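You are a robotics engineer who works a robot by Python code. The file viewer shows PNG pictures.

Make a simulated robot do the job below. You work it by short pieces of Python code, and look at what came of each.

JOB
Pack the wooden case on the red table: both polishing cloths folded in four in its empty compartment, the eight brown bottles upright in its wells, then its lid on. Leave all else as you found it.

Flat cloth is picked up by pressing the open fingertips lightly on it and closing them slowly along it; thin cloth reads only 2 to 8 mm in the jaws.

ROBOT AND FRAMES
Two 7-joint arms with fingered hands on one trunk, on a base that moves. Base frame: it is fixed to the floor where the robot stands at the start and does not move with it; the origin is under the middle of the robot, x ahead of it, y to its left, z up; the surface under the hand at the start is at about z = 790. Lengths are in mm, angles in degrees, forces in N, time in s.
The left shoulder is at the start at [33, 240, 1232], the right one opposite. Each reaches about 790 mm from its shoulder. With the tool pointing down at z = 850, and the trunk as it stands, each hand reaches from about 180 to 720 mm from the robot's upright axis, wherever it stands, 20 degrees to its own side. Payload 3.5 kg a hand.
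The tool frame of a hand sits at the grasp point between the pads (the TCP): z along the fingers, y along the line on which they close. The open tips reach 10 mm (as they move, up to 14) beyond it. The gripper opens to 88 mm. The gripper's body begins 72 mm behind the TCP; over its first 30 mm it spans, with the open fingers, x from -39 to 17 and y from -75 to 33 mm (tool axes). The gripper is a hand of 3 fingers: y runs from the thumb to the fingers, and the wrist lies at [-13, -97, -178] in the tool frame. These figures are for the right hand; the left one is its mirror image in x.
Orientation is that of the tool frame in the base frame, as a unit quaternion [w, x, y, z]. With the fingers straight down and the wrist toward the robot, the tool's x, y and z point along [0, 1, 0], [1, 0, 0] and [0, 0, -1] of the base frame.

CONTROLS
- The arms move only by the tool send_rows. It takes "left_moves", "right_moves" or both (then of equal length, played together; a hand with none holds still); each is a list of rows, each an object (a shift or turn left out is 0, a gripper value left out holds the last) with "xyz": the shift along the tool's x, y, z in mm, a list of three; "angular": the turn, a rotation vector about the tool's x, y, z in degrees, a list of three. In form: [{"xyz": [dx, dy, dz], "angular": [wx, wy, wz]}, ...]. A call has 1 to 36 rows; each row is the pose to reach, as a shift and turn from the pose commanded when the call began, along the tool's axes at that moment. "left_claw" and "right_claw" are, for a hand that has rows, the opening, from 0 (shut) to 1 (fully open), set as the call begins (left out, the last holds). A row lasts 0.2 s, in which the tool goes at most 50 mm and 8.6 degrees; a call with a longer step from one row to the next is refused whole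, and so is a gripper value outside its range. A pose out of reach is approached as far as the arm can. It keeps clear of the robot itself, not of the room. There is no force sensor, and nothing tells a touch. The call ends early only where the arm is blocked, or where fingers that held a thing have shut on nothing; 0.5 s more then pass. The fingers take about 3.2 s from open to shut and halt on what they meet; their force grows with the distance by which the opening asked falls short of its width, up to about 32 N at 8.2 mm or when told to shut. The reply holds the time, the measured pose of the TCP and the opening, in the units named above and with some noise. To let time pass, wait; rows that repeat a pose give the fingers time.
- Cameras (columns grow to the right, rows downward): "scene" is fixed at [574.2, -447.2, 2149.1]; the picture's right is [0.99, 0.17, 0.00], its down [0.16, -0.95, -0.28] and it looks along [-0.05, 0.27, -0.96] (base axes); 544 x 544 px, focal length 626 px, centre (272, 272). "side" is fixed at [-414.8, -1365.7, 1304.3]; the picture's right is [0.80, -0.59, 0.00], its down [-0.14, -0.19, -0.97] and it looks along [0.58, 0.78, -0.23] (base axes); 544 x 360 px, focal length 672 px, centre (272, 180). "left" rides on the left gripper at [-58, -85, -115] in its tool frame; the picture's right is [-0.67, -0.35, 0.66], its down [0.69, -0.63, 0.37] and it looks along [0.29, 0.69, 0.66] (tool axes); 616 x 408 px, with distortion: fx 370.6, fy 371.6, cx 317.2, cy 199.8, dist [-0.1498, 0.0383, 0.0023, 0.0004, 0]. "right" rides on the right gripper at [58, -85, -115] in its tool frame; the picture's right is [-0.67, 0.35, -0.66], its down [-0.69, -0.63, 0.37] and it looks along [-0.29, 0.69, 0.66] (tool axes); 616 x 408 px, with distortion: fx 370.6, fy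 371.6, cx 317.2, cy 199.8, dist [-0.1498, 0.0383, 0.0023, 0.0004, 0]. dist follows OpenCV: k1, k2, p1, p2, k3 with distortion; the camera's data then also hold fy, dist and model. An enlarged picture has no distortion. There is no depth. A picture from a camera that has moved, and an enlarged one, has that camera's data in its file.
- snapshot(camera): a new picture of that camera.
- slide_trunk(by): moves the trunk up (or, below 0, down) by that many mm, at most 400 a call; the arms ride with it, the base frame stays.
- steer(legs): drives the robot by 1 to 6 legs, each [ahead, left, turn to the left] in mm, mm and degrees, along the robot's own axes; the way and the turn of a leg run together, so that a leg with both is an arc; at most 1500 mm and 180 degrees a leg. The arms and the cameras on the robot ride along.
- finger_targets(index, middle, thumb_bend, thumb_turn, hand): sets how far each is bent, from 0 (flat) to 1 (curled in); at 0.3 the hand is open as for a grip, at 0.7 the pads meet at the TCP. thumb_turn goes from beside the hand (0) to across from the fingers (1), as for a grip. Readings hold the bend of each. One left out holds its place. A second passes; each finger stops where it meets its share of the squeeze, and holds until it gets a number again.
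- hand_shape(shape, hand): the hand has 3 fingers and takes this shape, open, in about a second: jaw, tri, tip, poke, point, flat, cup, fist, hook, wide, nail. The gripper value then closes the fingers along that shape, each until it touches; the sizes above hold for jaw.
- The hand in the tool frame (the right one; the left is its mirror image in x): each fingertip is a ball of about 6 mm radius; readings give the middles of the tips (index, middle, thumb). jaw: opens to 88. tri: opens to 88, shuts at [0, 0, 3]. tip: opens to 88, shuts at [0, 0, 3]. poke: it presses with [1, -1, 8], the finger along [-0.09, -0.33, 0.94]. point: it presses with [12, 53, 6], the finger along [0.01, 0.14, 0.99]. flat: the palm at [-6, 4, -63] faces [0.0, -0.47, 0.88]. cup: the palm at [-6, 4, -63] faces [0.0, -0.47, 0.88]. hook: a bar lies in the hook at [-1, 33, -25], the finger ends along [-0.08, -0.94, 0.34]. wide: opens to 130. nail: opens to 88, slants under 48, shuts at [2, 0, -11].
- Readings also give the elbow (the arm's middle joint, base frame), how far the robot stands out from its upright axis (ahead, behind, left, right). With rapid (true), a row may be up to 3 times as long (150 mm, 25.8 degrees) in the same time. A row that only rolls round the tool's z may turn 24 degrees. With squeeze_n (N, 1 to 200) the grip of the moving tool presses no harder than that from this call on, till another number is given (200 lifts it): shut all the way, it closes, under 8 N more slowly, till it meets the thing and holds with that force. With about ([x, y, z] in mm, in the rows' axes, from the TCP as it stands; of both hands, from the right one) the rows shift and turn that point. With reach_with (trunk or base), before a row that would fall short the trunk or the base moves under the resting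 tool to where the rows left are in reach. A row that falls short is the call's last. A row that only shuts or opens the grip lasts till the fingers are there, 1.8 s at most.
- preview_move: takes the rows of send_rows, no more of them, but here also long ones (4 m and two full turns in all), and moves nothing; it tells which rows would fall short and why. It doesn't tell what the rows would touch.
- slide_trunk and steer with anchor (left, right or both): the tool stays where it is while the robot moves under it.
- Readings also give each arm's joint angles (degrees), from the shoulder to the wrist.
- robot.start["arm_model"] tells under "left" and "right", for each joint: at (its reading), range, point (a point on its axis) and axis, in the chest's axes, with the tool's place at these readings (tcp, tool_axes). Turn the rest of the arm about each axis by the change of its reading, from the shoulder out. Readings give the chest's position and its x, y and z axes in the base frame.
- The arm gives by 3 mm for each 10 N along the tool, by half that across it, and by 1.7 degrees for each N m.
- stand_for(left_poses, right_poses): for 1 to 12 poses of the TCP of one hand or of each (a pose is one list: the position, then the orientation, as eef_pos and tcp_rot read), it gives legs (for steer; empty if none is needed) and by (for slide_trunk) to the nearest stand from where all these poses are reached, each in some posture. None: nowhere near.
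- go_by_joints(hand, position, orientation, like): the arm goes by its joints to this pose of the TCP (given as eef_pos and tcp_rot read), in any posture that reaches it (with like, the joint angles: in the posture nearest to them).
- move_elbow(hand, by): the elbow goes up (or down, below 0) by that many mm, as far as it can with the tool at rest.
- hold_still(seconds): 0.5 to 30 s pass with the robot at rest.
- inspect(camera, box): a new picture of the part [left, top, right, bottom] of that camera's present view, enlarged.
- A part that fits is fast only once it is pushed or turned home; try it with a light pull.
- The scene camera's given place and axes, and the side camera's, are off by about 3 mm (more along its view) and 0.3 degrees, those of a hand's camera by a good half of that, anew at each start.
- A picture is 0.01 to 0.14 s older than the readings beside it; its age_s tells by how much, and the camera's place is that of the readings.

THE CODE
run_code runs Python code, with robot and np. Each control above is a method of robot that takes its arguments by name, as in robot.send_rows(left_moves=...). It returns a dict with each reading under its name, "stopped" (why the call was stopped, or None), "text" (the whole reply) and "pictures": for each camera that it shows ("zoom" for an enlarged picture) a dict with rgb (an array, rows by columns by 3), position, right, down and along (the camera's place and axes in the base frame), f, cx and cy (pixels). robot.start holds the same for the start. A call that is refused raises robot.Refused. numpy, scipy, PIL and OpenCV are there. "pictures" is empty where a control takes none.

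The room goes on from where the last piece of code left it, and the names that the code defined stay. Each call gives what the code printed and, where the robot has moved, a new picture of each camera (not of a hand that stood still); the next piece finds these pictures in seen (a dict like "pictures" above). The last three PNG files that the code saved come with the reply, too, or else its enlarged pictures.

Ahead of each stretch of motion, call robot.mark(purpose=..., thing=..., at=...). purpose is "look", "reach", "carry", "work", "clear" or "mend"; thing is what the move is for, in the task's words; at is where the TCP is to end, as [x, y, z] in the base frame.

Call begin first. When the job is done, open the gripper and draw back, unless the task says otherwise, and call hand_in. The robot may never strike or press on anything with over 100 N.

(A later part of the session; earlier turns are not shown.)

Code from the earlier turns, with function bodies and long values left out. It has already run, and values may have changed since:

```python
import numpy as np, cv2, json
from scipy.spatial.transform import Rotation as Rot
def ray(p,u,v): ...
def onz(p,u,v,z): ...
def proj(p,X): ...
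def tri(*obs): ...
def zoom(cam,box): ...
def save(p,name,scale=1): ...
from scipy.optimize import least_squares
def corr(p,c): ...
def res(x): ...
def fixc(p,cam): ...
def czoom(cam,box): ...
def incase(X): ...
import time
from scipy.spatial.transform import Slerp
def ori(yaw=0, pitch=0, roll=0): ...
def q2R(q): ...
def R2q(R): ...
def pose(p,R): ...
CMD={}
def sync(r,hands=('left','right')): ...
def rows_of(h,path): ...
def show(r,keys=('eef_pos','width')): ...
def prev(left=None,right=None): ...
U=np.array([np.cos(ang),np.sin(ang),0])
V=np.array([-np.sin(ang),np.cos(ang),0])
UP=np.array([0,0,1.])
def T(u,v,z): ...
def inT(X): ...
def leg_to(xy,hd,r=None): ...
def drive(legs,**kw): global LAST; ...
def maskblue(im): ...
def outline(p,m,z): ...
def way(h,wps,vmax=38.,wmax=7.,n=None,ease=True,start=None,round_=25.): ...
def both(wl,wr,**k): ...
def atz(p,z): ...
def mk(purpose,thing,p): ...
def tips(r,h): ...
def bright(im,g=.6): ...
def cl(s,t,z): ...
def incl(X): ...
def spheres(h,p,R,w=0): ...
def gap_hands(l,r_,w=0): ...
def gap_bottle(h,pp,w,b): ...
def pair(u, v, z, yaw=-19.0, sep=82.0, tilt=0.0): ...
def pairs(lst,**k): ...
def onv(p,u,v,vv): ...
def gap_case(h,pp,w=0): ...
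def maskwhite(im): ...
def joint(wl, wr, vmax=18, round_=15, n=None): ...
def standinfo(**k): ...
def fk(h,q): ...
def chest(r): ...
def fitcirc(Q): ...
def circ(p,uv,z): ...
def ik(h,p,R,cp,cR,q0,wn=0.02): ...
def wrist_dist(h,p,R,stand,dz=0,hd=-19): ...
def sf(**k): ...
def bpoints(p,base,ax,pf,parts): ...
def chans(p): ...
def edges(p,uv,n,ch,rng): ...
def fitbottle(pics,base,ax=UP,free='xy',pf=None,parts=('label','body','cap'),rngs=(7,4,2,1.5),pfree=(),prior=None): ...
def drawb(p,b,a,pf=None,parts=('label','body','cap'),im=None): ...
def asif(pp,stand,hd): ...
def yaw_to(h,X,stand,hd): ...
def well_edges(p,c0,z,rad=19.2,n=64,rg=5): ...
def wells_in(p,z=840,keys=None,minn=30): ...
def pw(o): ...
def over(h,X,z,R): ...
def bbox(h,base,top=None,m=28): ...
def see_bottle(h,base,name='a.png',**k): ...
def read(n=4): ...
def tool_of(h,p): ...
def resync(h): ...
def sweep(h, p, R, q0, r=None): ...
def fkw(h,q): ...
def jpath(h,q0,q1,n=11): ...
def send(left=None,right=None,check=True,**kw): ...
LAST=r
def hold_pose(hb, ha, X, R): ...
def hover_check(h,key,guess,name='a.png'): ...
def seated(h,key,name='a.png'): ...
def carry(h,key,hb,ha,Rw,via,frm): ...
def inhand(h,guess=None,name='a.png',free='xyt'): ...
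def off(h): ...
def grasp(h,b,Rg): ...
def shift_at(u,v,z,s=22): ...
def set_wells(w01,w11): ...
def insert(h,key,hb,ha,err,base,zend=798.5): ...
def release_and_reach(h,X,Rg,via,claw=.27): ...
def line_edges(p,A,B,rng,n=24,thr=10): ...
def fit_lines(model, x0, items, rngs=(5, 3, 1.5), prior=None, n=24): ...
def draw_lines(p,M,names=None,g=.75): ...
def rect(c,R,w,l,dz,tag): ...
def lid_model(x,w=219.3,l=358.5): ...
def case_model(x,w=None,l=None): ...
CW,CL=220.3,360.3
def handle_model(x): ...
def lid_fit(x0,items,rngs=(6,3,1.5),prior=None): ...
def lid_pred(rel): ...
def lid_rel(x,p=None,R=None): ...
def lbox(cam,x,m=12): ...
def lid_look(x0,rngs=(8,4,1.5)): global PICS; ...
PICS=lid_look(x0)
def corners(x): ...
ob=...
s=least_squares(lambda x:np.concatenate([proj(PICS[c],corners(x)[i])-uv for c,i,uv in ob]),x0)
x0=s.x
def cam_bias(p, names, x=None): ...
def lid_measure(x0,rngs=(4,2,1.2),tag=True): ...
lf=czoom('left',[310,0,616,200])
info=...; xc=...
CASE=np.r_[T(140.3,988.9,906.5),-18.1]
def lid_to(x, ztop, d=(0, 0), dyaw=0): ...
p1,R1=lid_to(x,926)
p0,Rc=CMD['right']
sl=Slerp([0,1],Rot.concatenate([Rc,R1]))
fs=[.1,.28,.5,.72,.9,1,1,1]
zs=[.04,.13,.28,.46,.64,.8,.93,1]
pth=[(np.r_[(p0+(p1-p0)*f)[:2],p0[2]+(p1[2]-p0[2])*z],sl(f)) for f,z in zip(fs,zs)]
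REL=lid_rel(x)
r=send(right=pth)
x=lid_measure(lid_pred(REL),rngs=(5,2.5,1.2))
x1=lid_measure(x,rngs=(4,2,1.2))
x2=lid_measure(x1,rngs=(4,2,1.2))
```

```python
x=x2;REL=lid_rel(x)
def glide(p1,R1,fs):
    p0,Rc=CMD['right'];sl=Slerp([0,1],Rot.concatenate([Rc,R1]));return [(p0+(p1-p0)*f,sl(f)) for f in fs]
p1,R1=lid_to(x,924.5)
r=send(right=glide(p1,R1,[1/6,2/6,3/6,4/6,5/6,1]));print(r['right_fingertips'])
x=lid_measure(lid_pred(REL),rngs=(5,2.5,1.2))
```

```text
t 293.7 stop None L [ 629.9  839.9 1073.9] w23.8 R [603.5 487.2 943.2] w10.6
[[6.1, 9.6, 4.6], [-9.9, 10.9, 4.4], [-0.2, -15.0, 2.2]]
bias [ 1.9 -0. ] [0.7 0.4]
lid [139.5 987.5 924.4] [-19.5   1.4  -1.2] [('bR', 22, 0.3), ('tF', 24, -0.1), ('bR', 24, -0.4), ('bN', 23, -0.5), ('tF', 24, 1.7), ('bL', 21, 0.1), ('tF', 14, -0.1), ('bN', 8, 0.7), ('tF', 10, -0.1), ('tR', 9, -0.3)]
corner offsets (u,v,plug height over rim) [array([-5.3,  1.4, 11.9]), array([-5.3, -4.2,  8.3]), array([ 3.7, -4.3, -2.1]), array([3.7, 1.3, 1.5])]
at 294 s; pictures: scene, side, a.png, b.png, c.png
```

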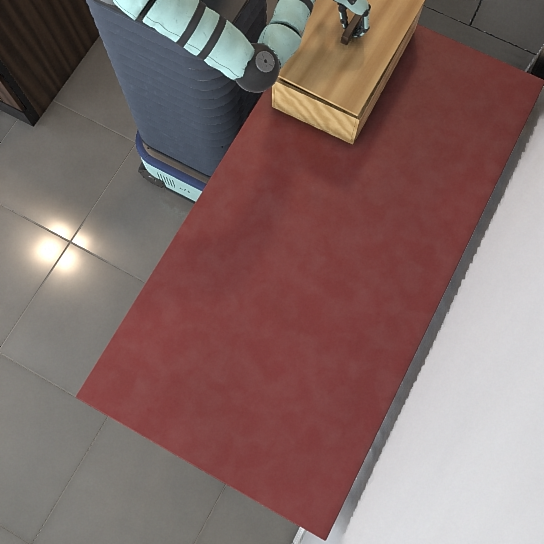

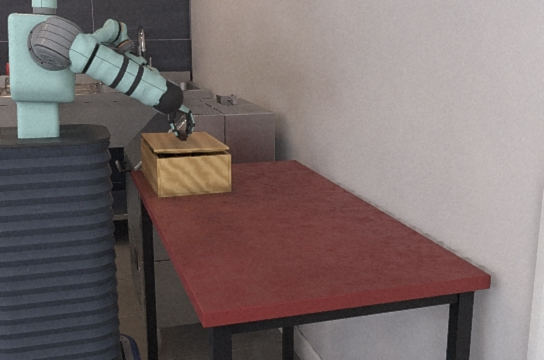

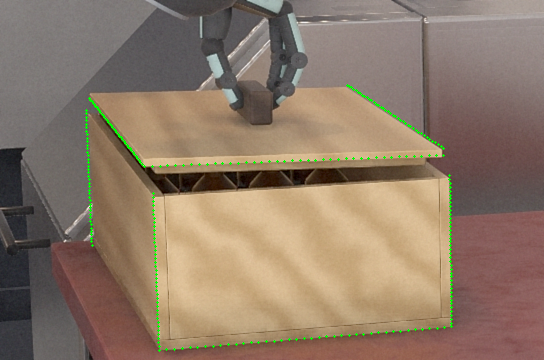

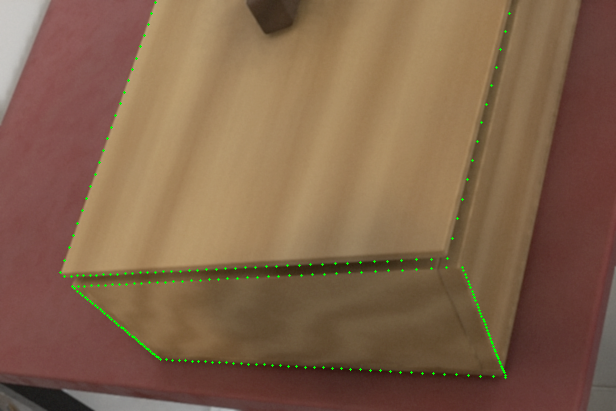

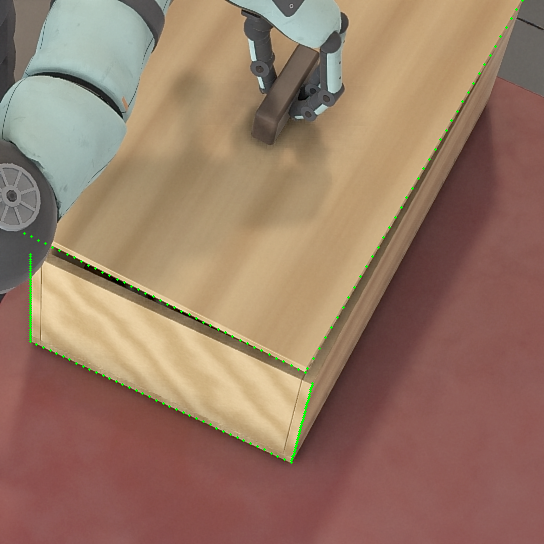

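```python
def nudge(x,du,dv,dz,dyaw,n=5,zfs=None):
    p0,Rc=CMD['right'];pth=[]
    for i in range(n):
        f=(i+1)/n;dR=Rot.from_euler('z',dyaw*f,degrees=True);c=np.array(x[:3]);fz=zfs[i] if zfs else f
        pth.append((c+(U*du+V*dv)*f+UP*dz*fz+dR.apply(p0-c),dR*Rc))
    return send(right=pth)
REL=lid_rel(x)
r=nudge(x,-.5,1.,-3,1.7,6,[-.2,-.3,-.2,0,.4,1])
x=lid_measure(lid_pred(REL),rngs=(5,2.5,1.2))
```

```text
t 295.4 stop None L [ 629.9  839.8 1074. ] w23.8 R [603.3 488.5 939.8] w10.2
bias [ 1.9 -0. ] [0.7 0.4]
lid [139.  989.7 921. ] [-17.5  -0.4   0.6] [('bR', 23, 0.0), ('tF', 23, 0.0), ('bR', 24, 0.0), ('bN', 24, -0.3), ('tF', 18, 1.0), ('bL', 21, 0.0), ('tF', 15, 0.2), ('bN', 8, 0.4), ('tF', 11, -0.5)]
corner offsets (u,v,plug height over rim) [array([ 0.5, -0.2, -1. ]), array([ 0.5,  1.9, -0.4]), array([-3. ,  1.8,  3.9]), array([-3. , -0.3,  3.3])]
at 295 s; pictures: scene, right, side, a.png, b.png, c.png
```

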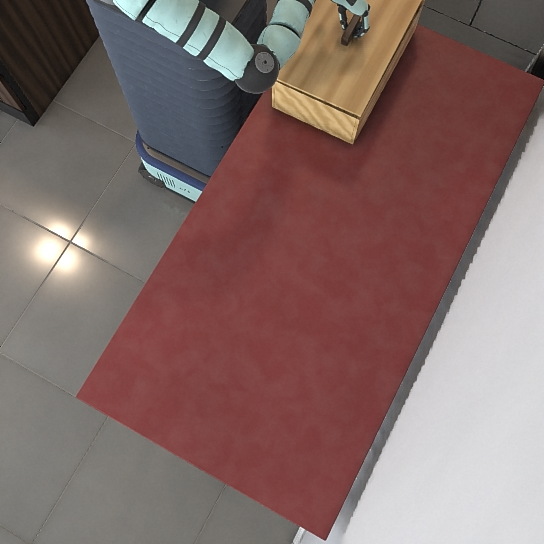

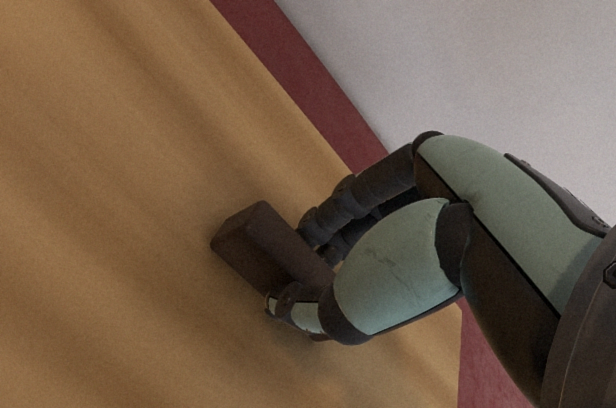

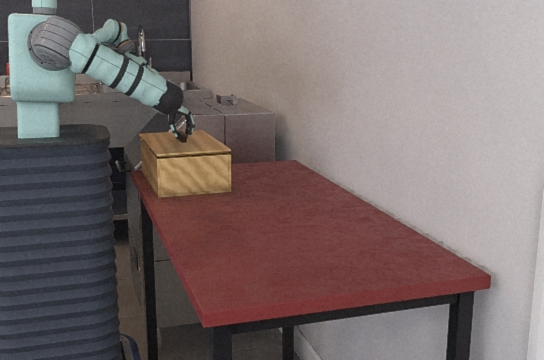

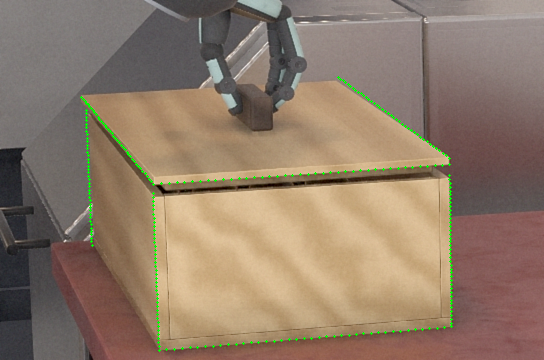

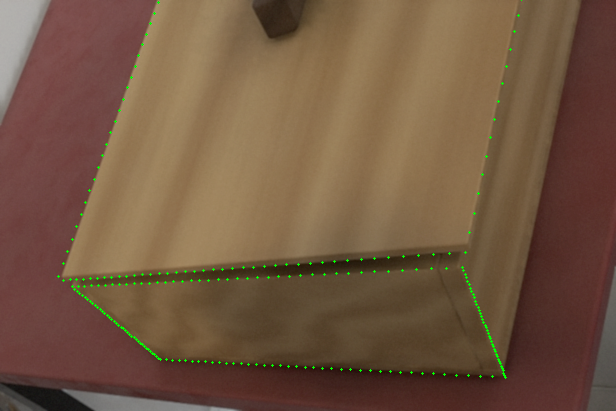

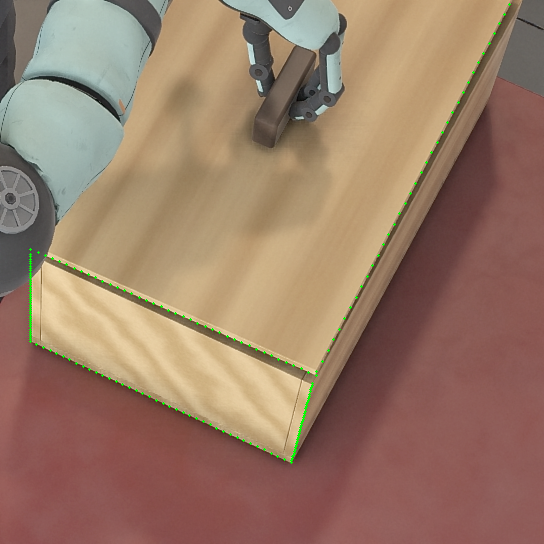

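```python
REL=lid_rel(x)
r=nudge(x,1.5,-.7,-5,-.55,6,[0,.05,.2,.45,.75,1]);print(CMD['right'][0],r['right_fingertips'])
x=lid_measure(lid_pred(REL),rngs=(4,2,1.2))
```

```text
t 297.0 stop None L [ 629.9  839.9 1073.9] w23.8 R [604.5 487.9 935.1] w10.9
[604.9 487.8 935. ] [[5.8, 10.5, 4.6], [-10.0, 11.0, 2.9], [-0.2, -15.4, 2.3]]
bias [ 1.9 -0. ] [0.7 0.4]
lid [140.4 986.  916.6] [-18.9   0.1   0.1] [('bR', 23, -0.6), ('tF', 24, -0.2), ('bR', 24, 0.4), ('bN', 24, -0.3), ('tF', 24, 1.1), ('bL', 24, 0.0), ('tF', 15, -0.4), ('bN', 5, -0.7), ('tF', 10, -0.9), ('tR', 9, 0.2)]
corner offsets (u,v,plug height over rim) [array([-2.3, -1.4, -2.7]), array([-2.3, -4.3, -3.4]), array([ 2.5, -4.3, -3.1]), array([ 2.4, -1.4, -2.4])]
at 297 s; pictures: scene, right, side, a.png, b.png, c.png
```

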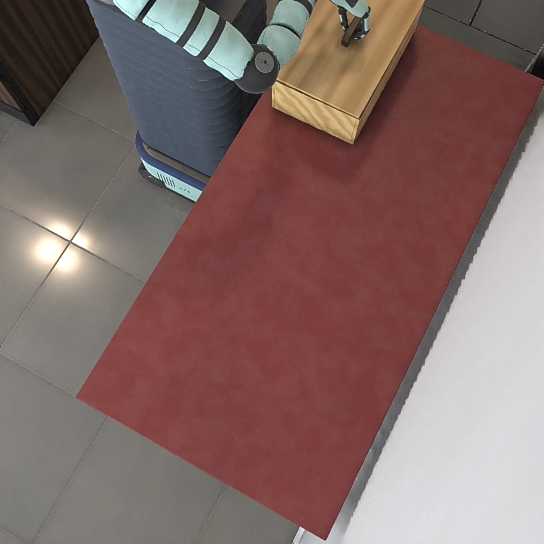

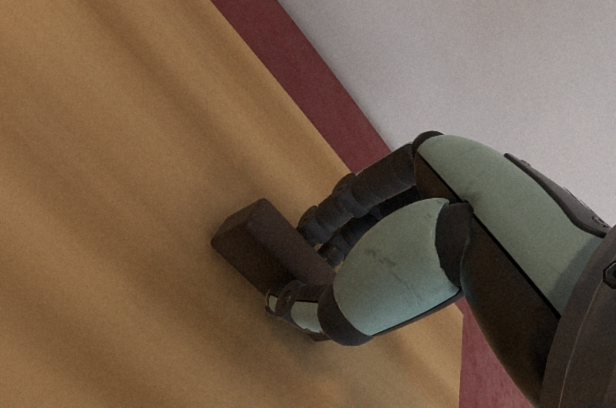

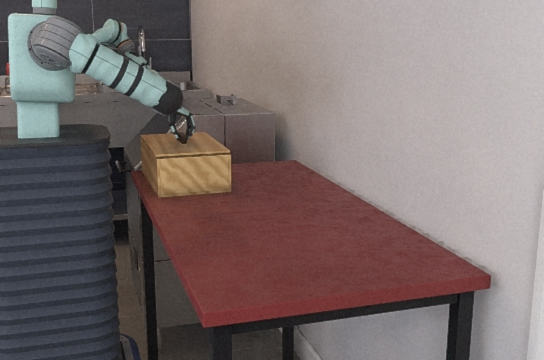

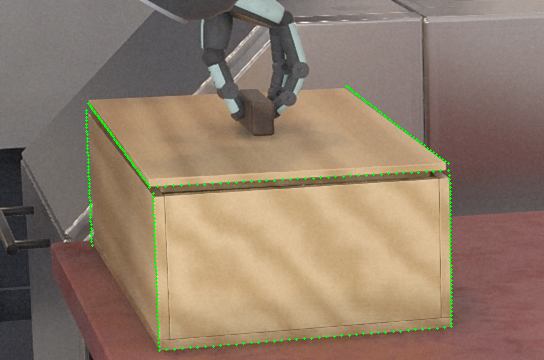

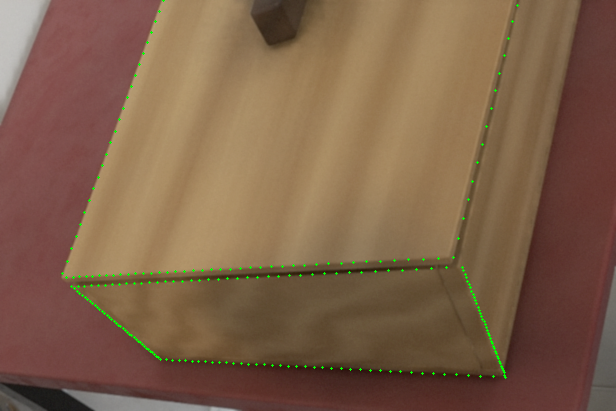

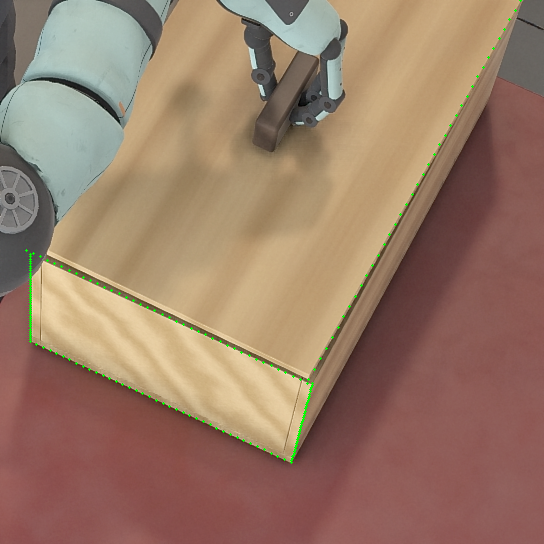

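```python
print(x, CMD['right'][0] if isinstance(CMD,dict) else CMD)
REL=lid_rel(x)
x=lid_measure(lid_pred(REL))
print(x)
```

```text
[601.8 483.6 916.6 -18.9   0.2   0.1] [604.9 487.8 935. ]
bias [ 1.9 -0. ] [0.7 0.4]
lid [140.4 986.2 916.7] [-18.9   0.2   0.1] [('bR', 18, -0.5), ('tF', 24, -0.1), ('bR', 24, 0.3), ('bN', 24, -0.4), ('tF', 24, 1.2), ('bL', 24, -0.0), ('tF', 15, -0.4), ('bN', 6, -0.4), ('tF', 10, -0.8), ('tR', 9, 0.1)]
corner offsets (u,v,plug height over rim) [array([-2.4, -1.2, -2.5]), array([-2.4, -4.3, -3.5]), array([ 2.6, -4.2, -3.1]), array([ 2.6, -1.2, -2.1])]
[601.9 483.7 916.7 -18.9   0.2   0.1]
at 297 s; pictures: a.png, b.png, c.png
```

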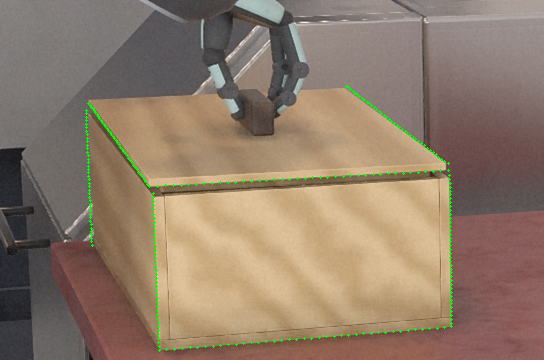

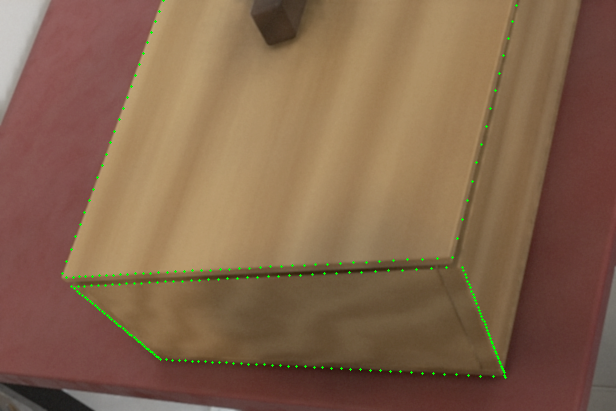

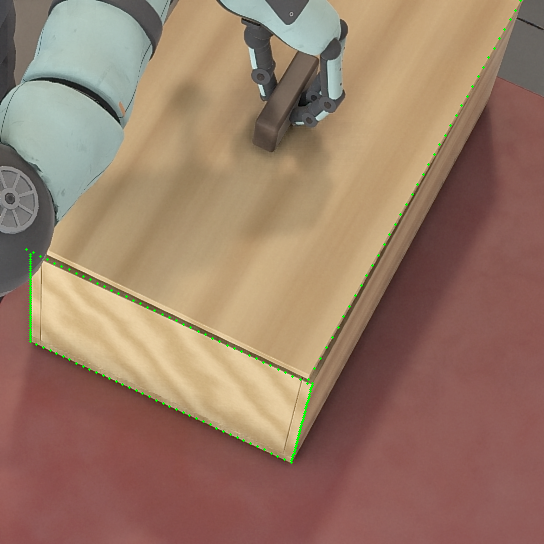

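```python
REL=lid_rel(x)
mk('work','lid',CMD['right'][0]+np.array([0,0,-6.5]))
r=nudge(x,0,1.0,-6.5,0.4,n=5)
print(r['stopped'], LAST['right_eef_pos'], CMD['right'][0])
x=lid_measure(lid_pred(REL))
```

```text
t 298.5 stop None L [ 629.8  839.9 1073.9] w23.8 R [604.7 488.6 929.4] w11.6
None [604.7, 488.6, 929.4] [605.2 488.7 928.5]
bias [ 2. -0.] [0.7 0.4]
lid [140.3 988.1 912.2] [-18.3   0.5   0.7] [('bR', 22, 0.4), ('tF', 24, 0.3), ('bR', 19, -0.9), ('bN', 24, 0.3), ('tF', 21, 1.2), ('bL', 24, 0.0), ('tF', 15, 0.0), ('bN', 9, 0.5), ('tF', 10, -0.2), ('tR', 9, -0.0)]
corner offsets (u,v,plug height over rim) [array([-0.6, -0.5, -7.6]), array([ -0.6,  -1.2, -10.1]), array([ 0.5, -1.2, -7. ]), array([ 0.5, -0.5, -4.4])]
at 298 s; pictures: scene, right, side, a.png, b.png, c.png
```

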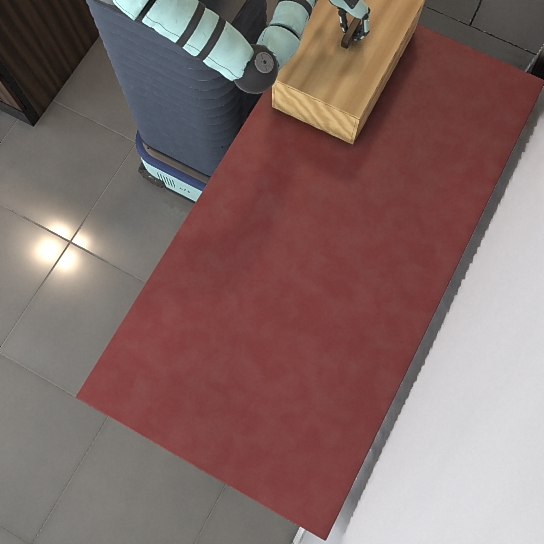

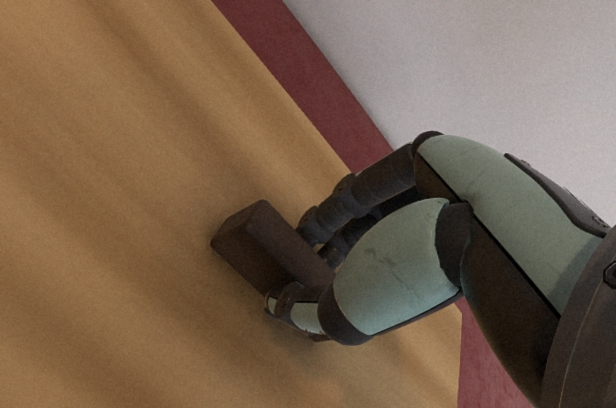

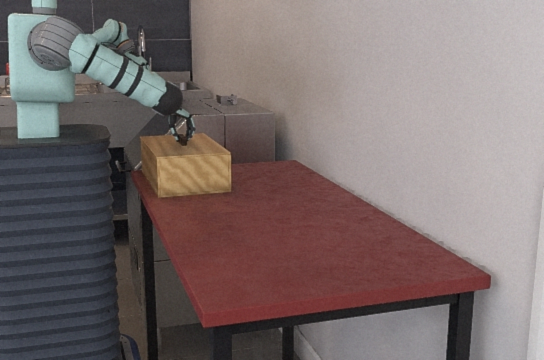

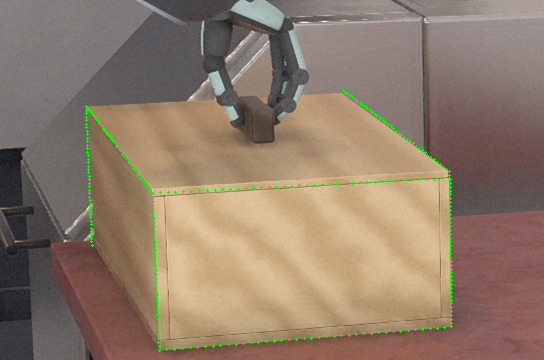

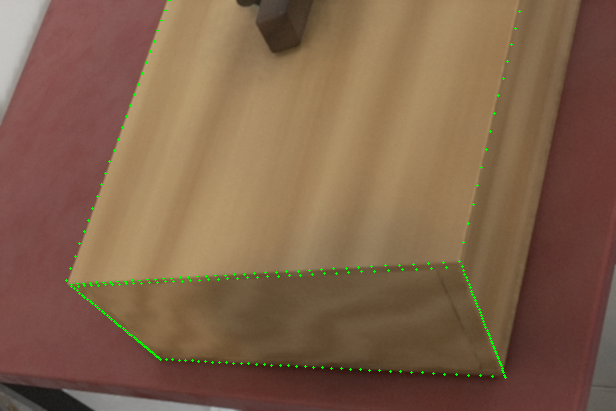

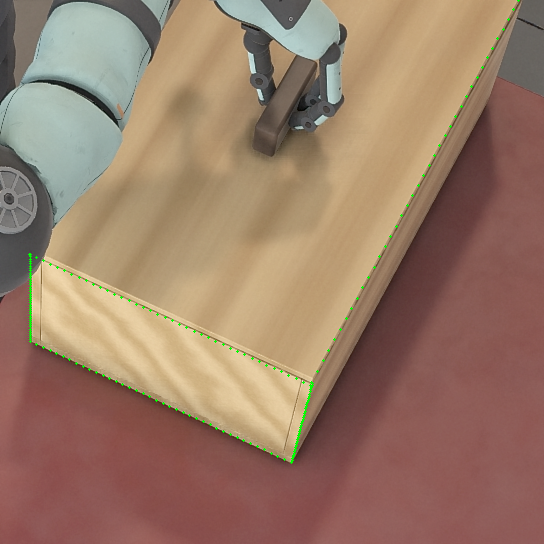

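```python
from PIL import Image
a=robot.inspect(camera='side',box=[135,125,240,200])['pictures']['zoom']['rgb']
Image.fromarray(a).save('a.png')
b=robot.snapshot(camera='left')['pictures']
k=list(b.keys());print(k)
Image.fromarray(b[k[0]]['rgb']).save('b.png')
c=robot.inspect(camera='scene',box=[265,0,430,150])['pictures']['zoom']['rgb']
Image.fromarray(c).save('c.png')
print({k:v for k,v in LAST.items() if k not in('pictures','text')})
```

```text
['left']
{'stopped': None, 'time_s': 298.5, 'left_eef_pos': [629.8, 839.9, 1073.9], 'left_tcp_rot': [0.0, 0.953, 0.304, 0.0], 'left_width': 23.8, 'left_shape': 'jaw', 'left_bend': [0.58, 0.59, 0.58, 1.0], 'left_fingertips': [[-5.1, 17.6, 3.4], [9.5, 17.9, 2.5], [1.2, -17.5, 2.4]], 'left_joint angles': [-13.6, 62.9, 38.4, 125.2, 122.9, -102.7, 14.3], 'left_elbow': [359.0, 1042.0, 1115.0], 'right_eef_pos': [604.7, 488.6, 929.4], 'right_tcp_rot': [0.047, 0.813, 0.58, -0.017], 'right_width': 11.6, 'right_shape': 'jaw', 'right_bend': [0.65, 0.65, 0.62, 1.0], 'right_fingertips': [[5.0, 9.9, 4.2], [-10.0, 11.0, 2.9], [-0.2, -15.4, 2.3]], 'right_joint angles': [63.7, 10.8, -74.0, 100.8, 66.2, -129.1, 136.5], 'right_elbow': [423.0, 247.0, 1092.0], "right joints allow a turn about the tool's z of": [20.0, -210.0], 'trunk travel left (down, up)': [-310.0, 144.0], 'robot x, y, heading': [198.9, 549.7, -18.6], 'stands out': [440.0, 250.0, 580.0, 300.0], 'chest position': [192.5, 555.3, 1234.9], 'chest axes': [[0.9458, -0.3194, -0.0586], [0.3199, 0.9475, -0.002], [0.0562, -0.0169, 0.9983]]}
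at 298 s; pictures: a.png, b.png, c.png
```

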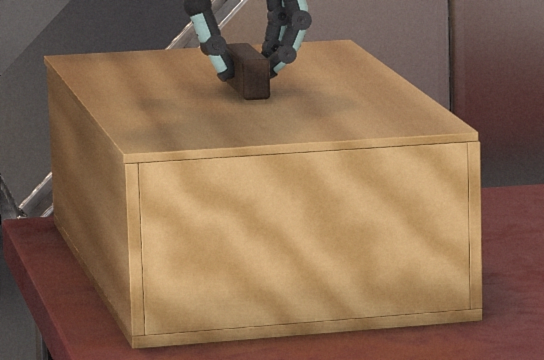

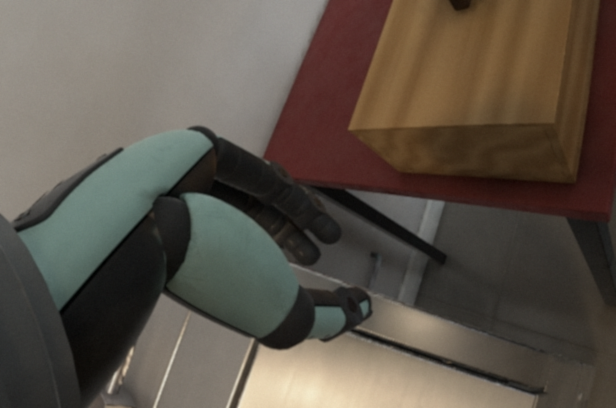

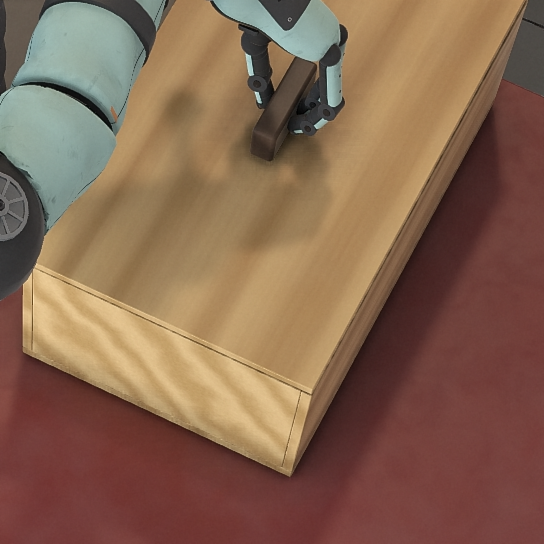

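```python
a=robot.inspect(camera='left',box=[490,70,600,190])['pictures']['zoom']['rgb']
Image.fromarray(np.clip(a*1.5,0,255).astype('uint8')).save('a.png')
b=robot.inspect(camera='left',box=[335,90,445,185])['pictures']['zoom']['rgb']
Image.fromarray(np.clip(b*1.5,0,255).astype('uint8')).save('b.png')
c=robot.inspect(camera='scene',box=[345,0,435,90])['pictures']['zoom']['rgb']
Image.fromarray(c).save('c.png')
```

```text
at 298 s; pictures: a.png, b.png, c.png
```

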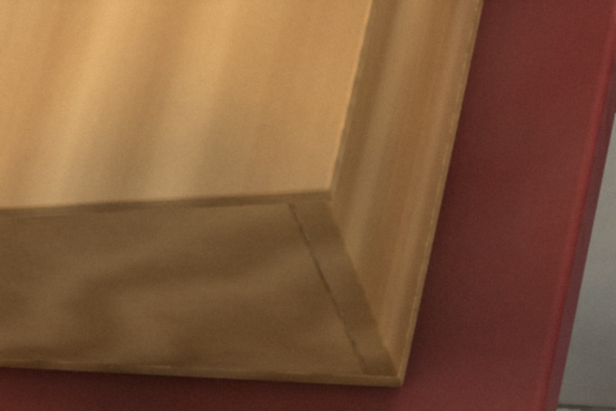

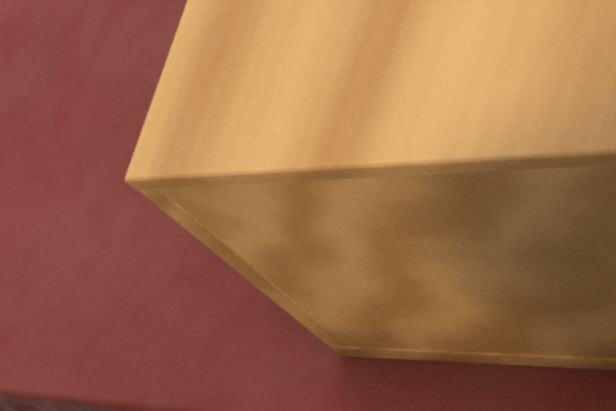

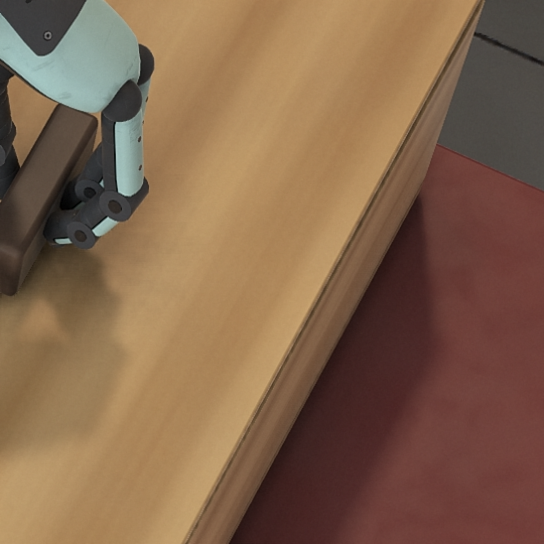

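```python
p0,R0=CMD['right']
pe=p0+np.array([0,0,135.])
mk('clear','lid',pe)
dz=[0.5,1,1.5,2.5,5,12,26,48,76,104,125,135]
rp=[(p0+np.array([0,0,d]),R0) for d in dz]
lp=[CMD['left']]*len(rp)
r=send(left=lp,right=rp,right_claw=1.0,left_claw=1.0)
print(r['stopped'])
a=robot.inspect(camera='side',box=[120,85,260,205])['pictures']['zoom']['rgb']
Image.fromarray(a).save('a.png')
c=robot.inspect(camera='scene',box=[265,0,430,150])['pictures']['zoom']['rgb']
Image.fromarray(c).save('c.png')
```

```text
t 303.3 stop None L [ 629.8  839.8 1074. ] w87.1 R [ 604.5  488.1 1063.4] w79.5
None
at 304 s; pictures: scene, right, left, side, a.png, c.png
```

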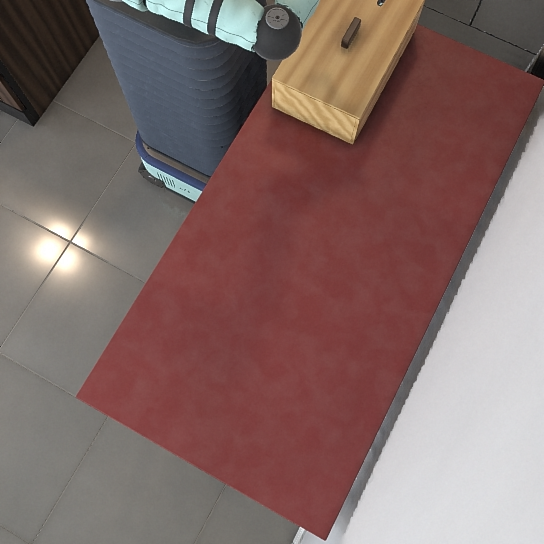

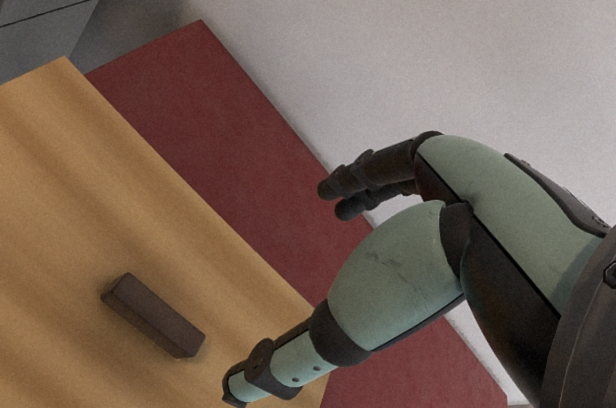

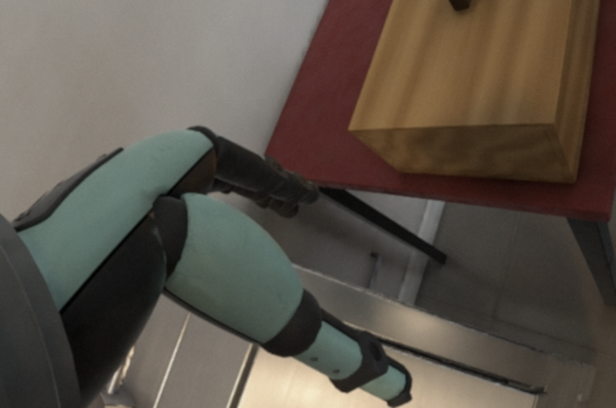

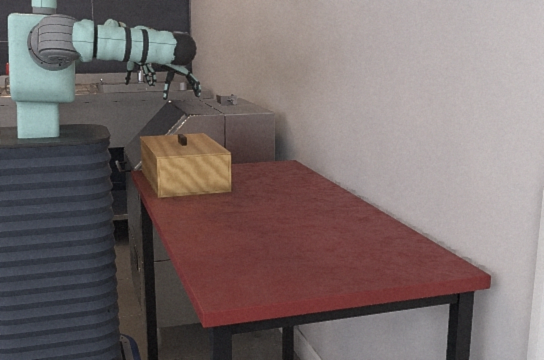

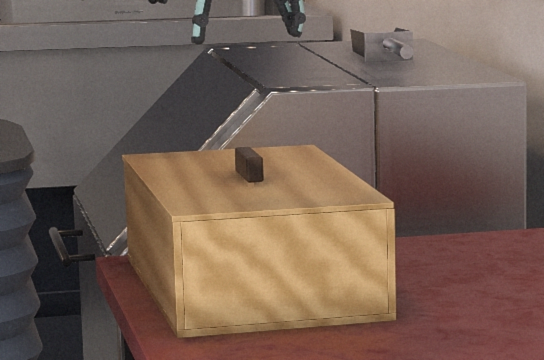

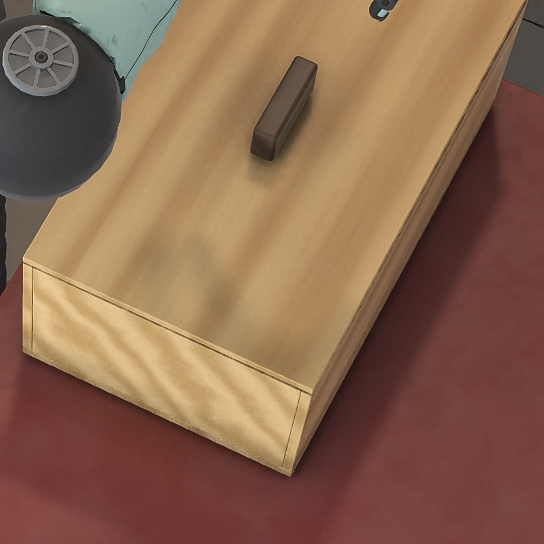

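Request:
hand_in()

```text
Handed in.
```

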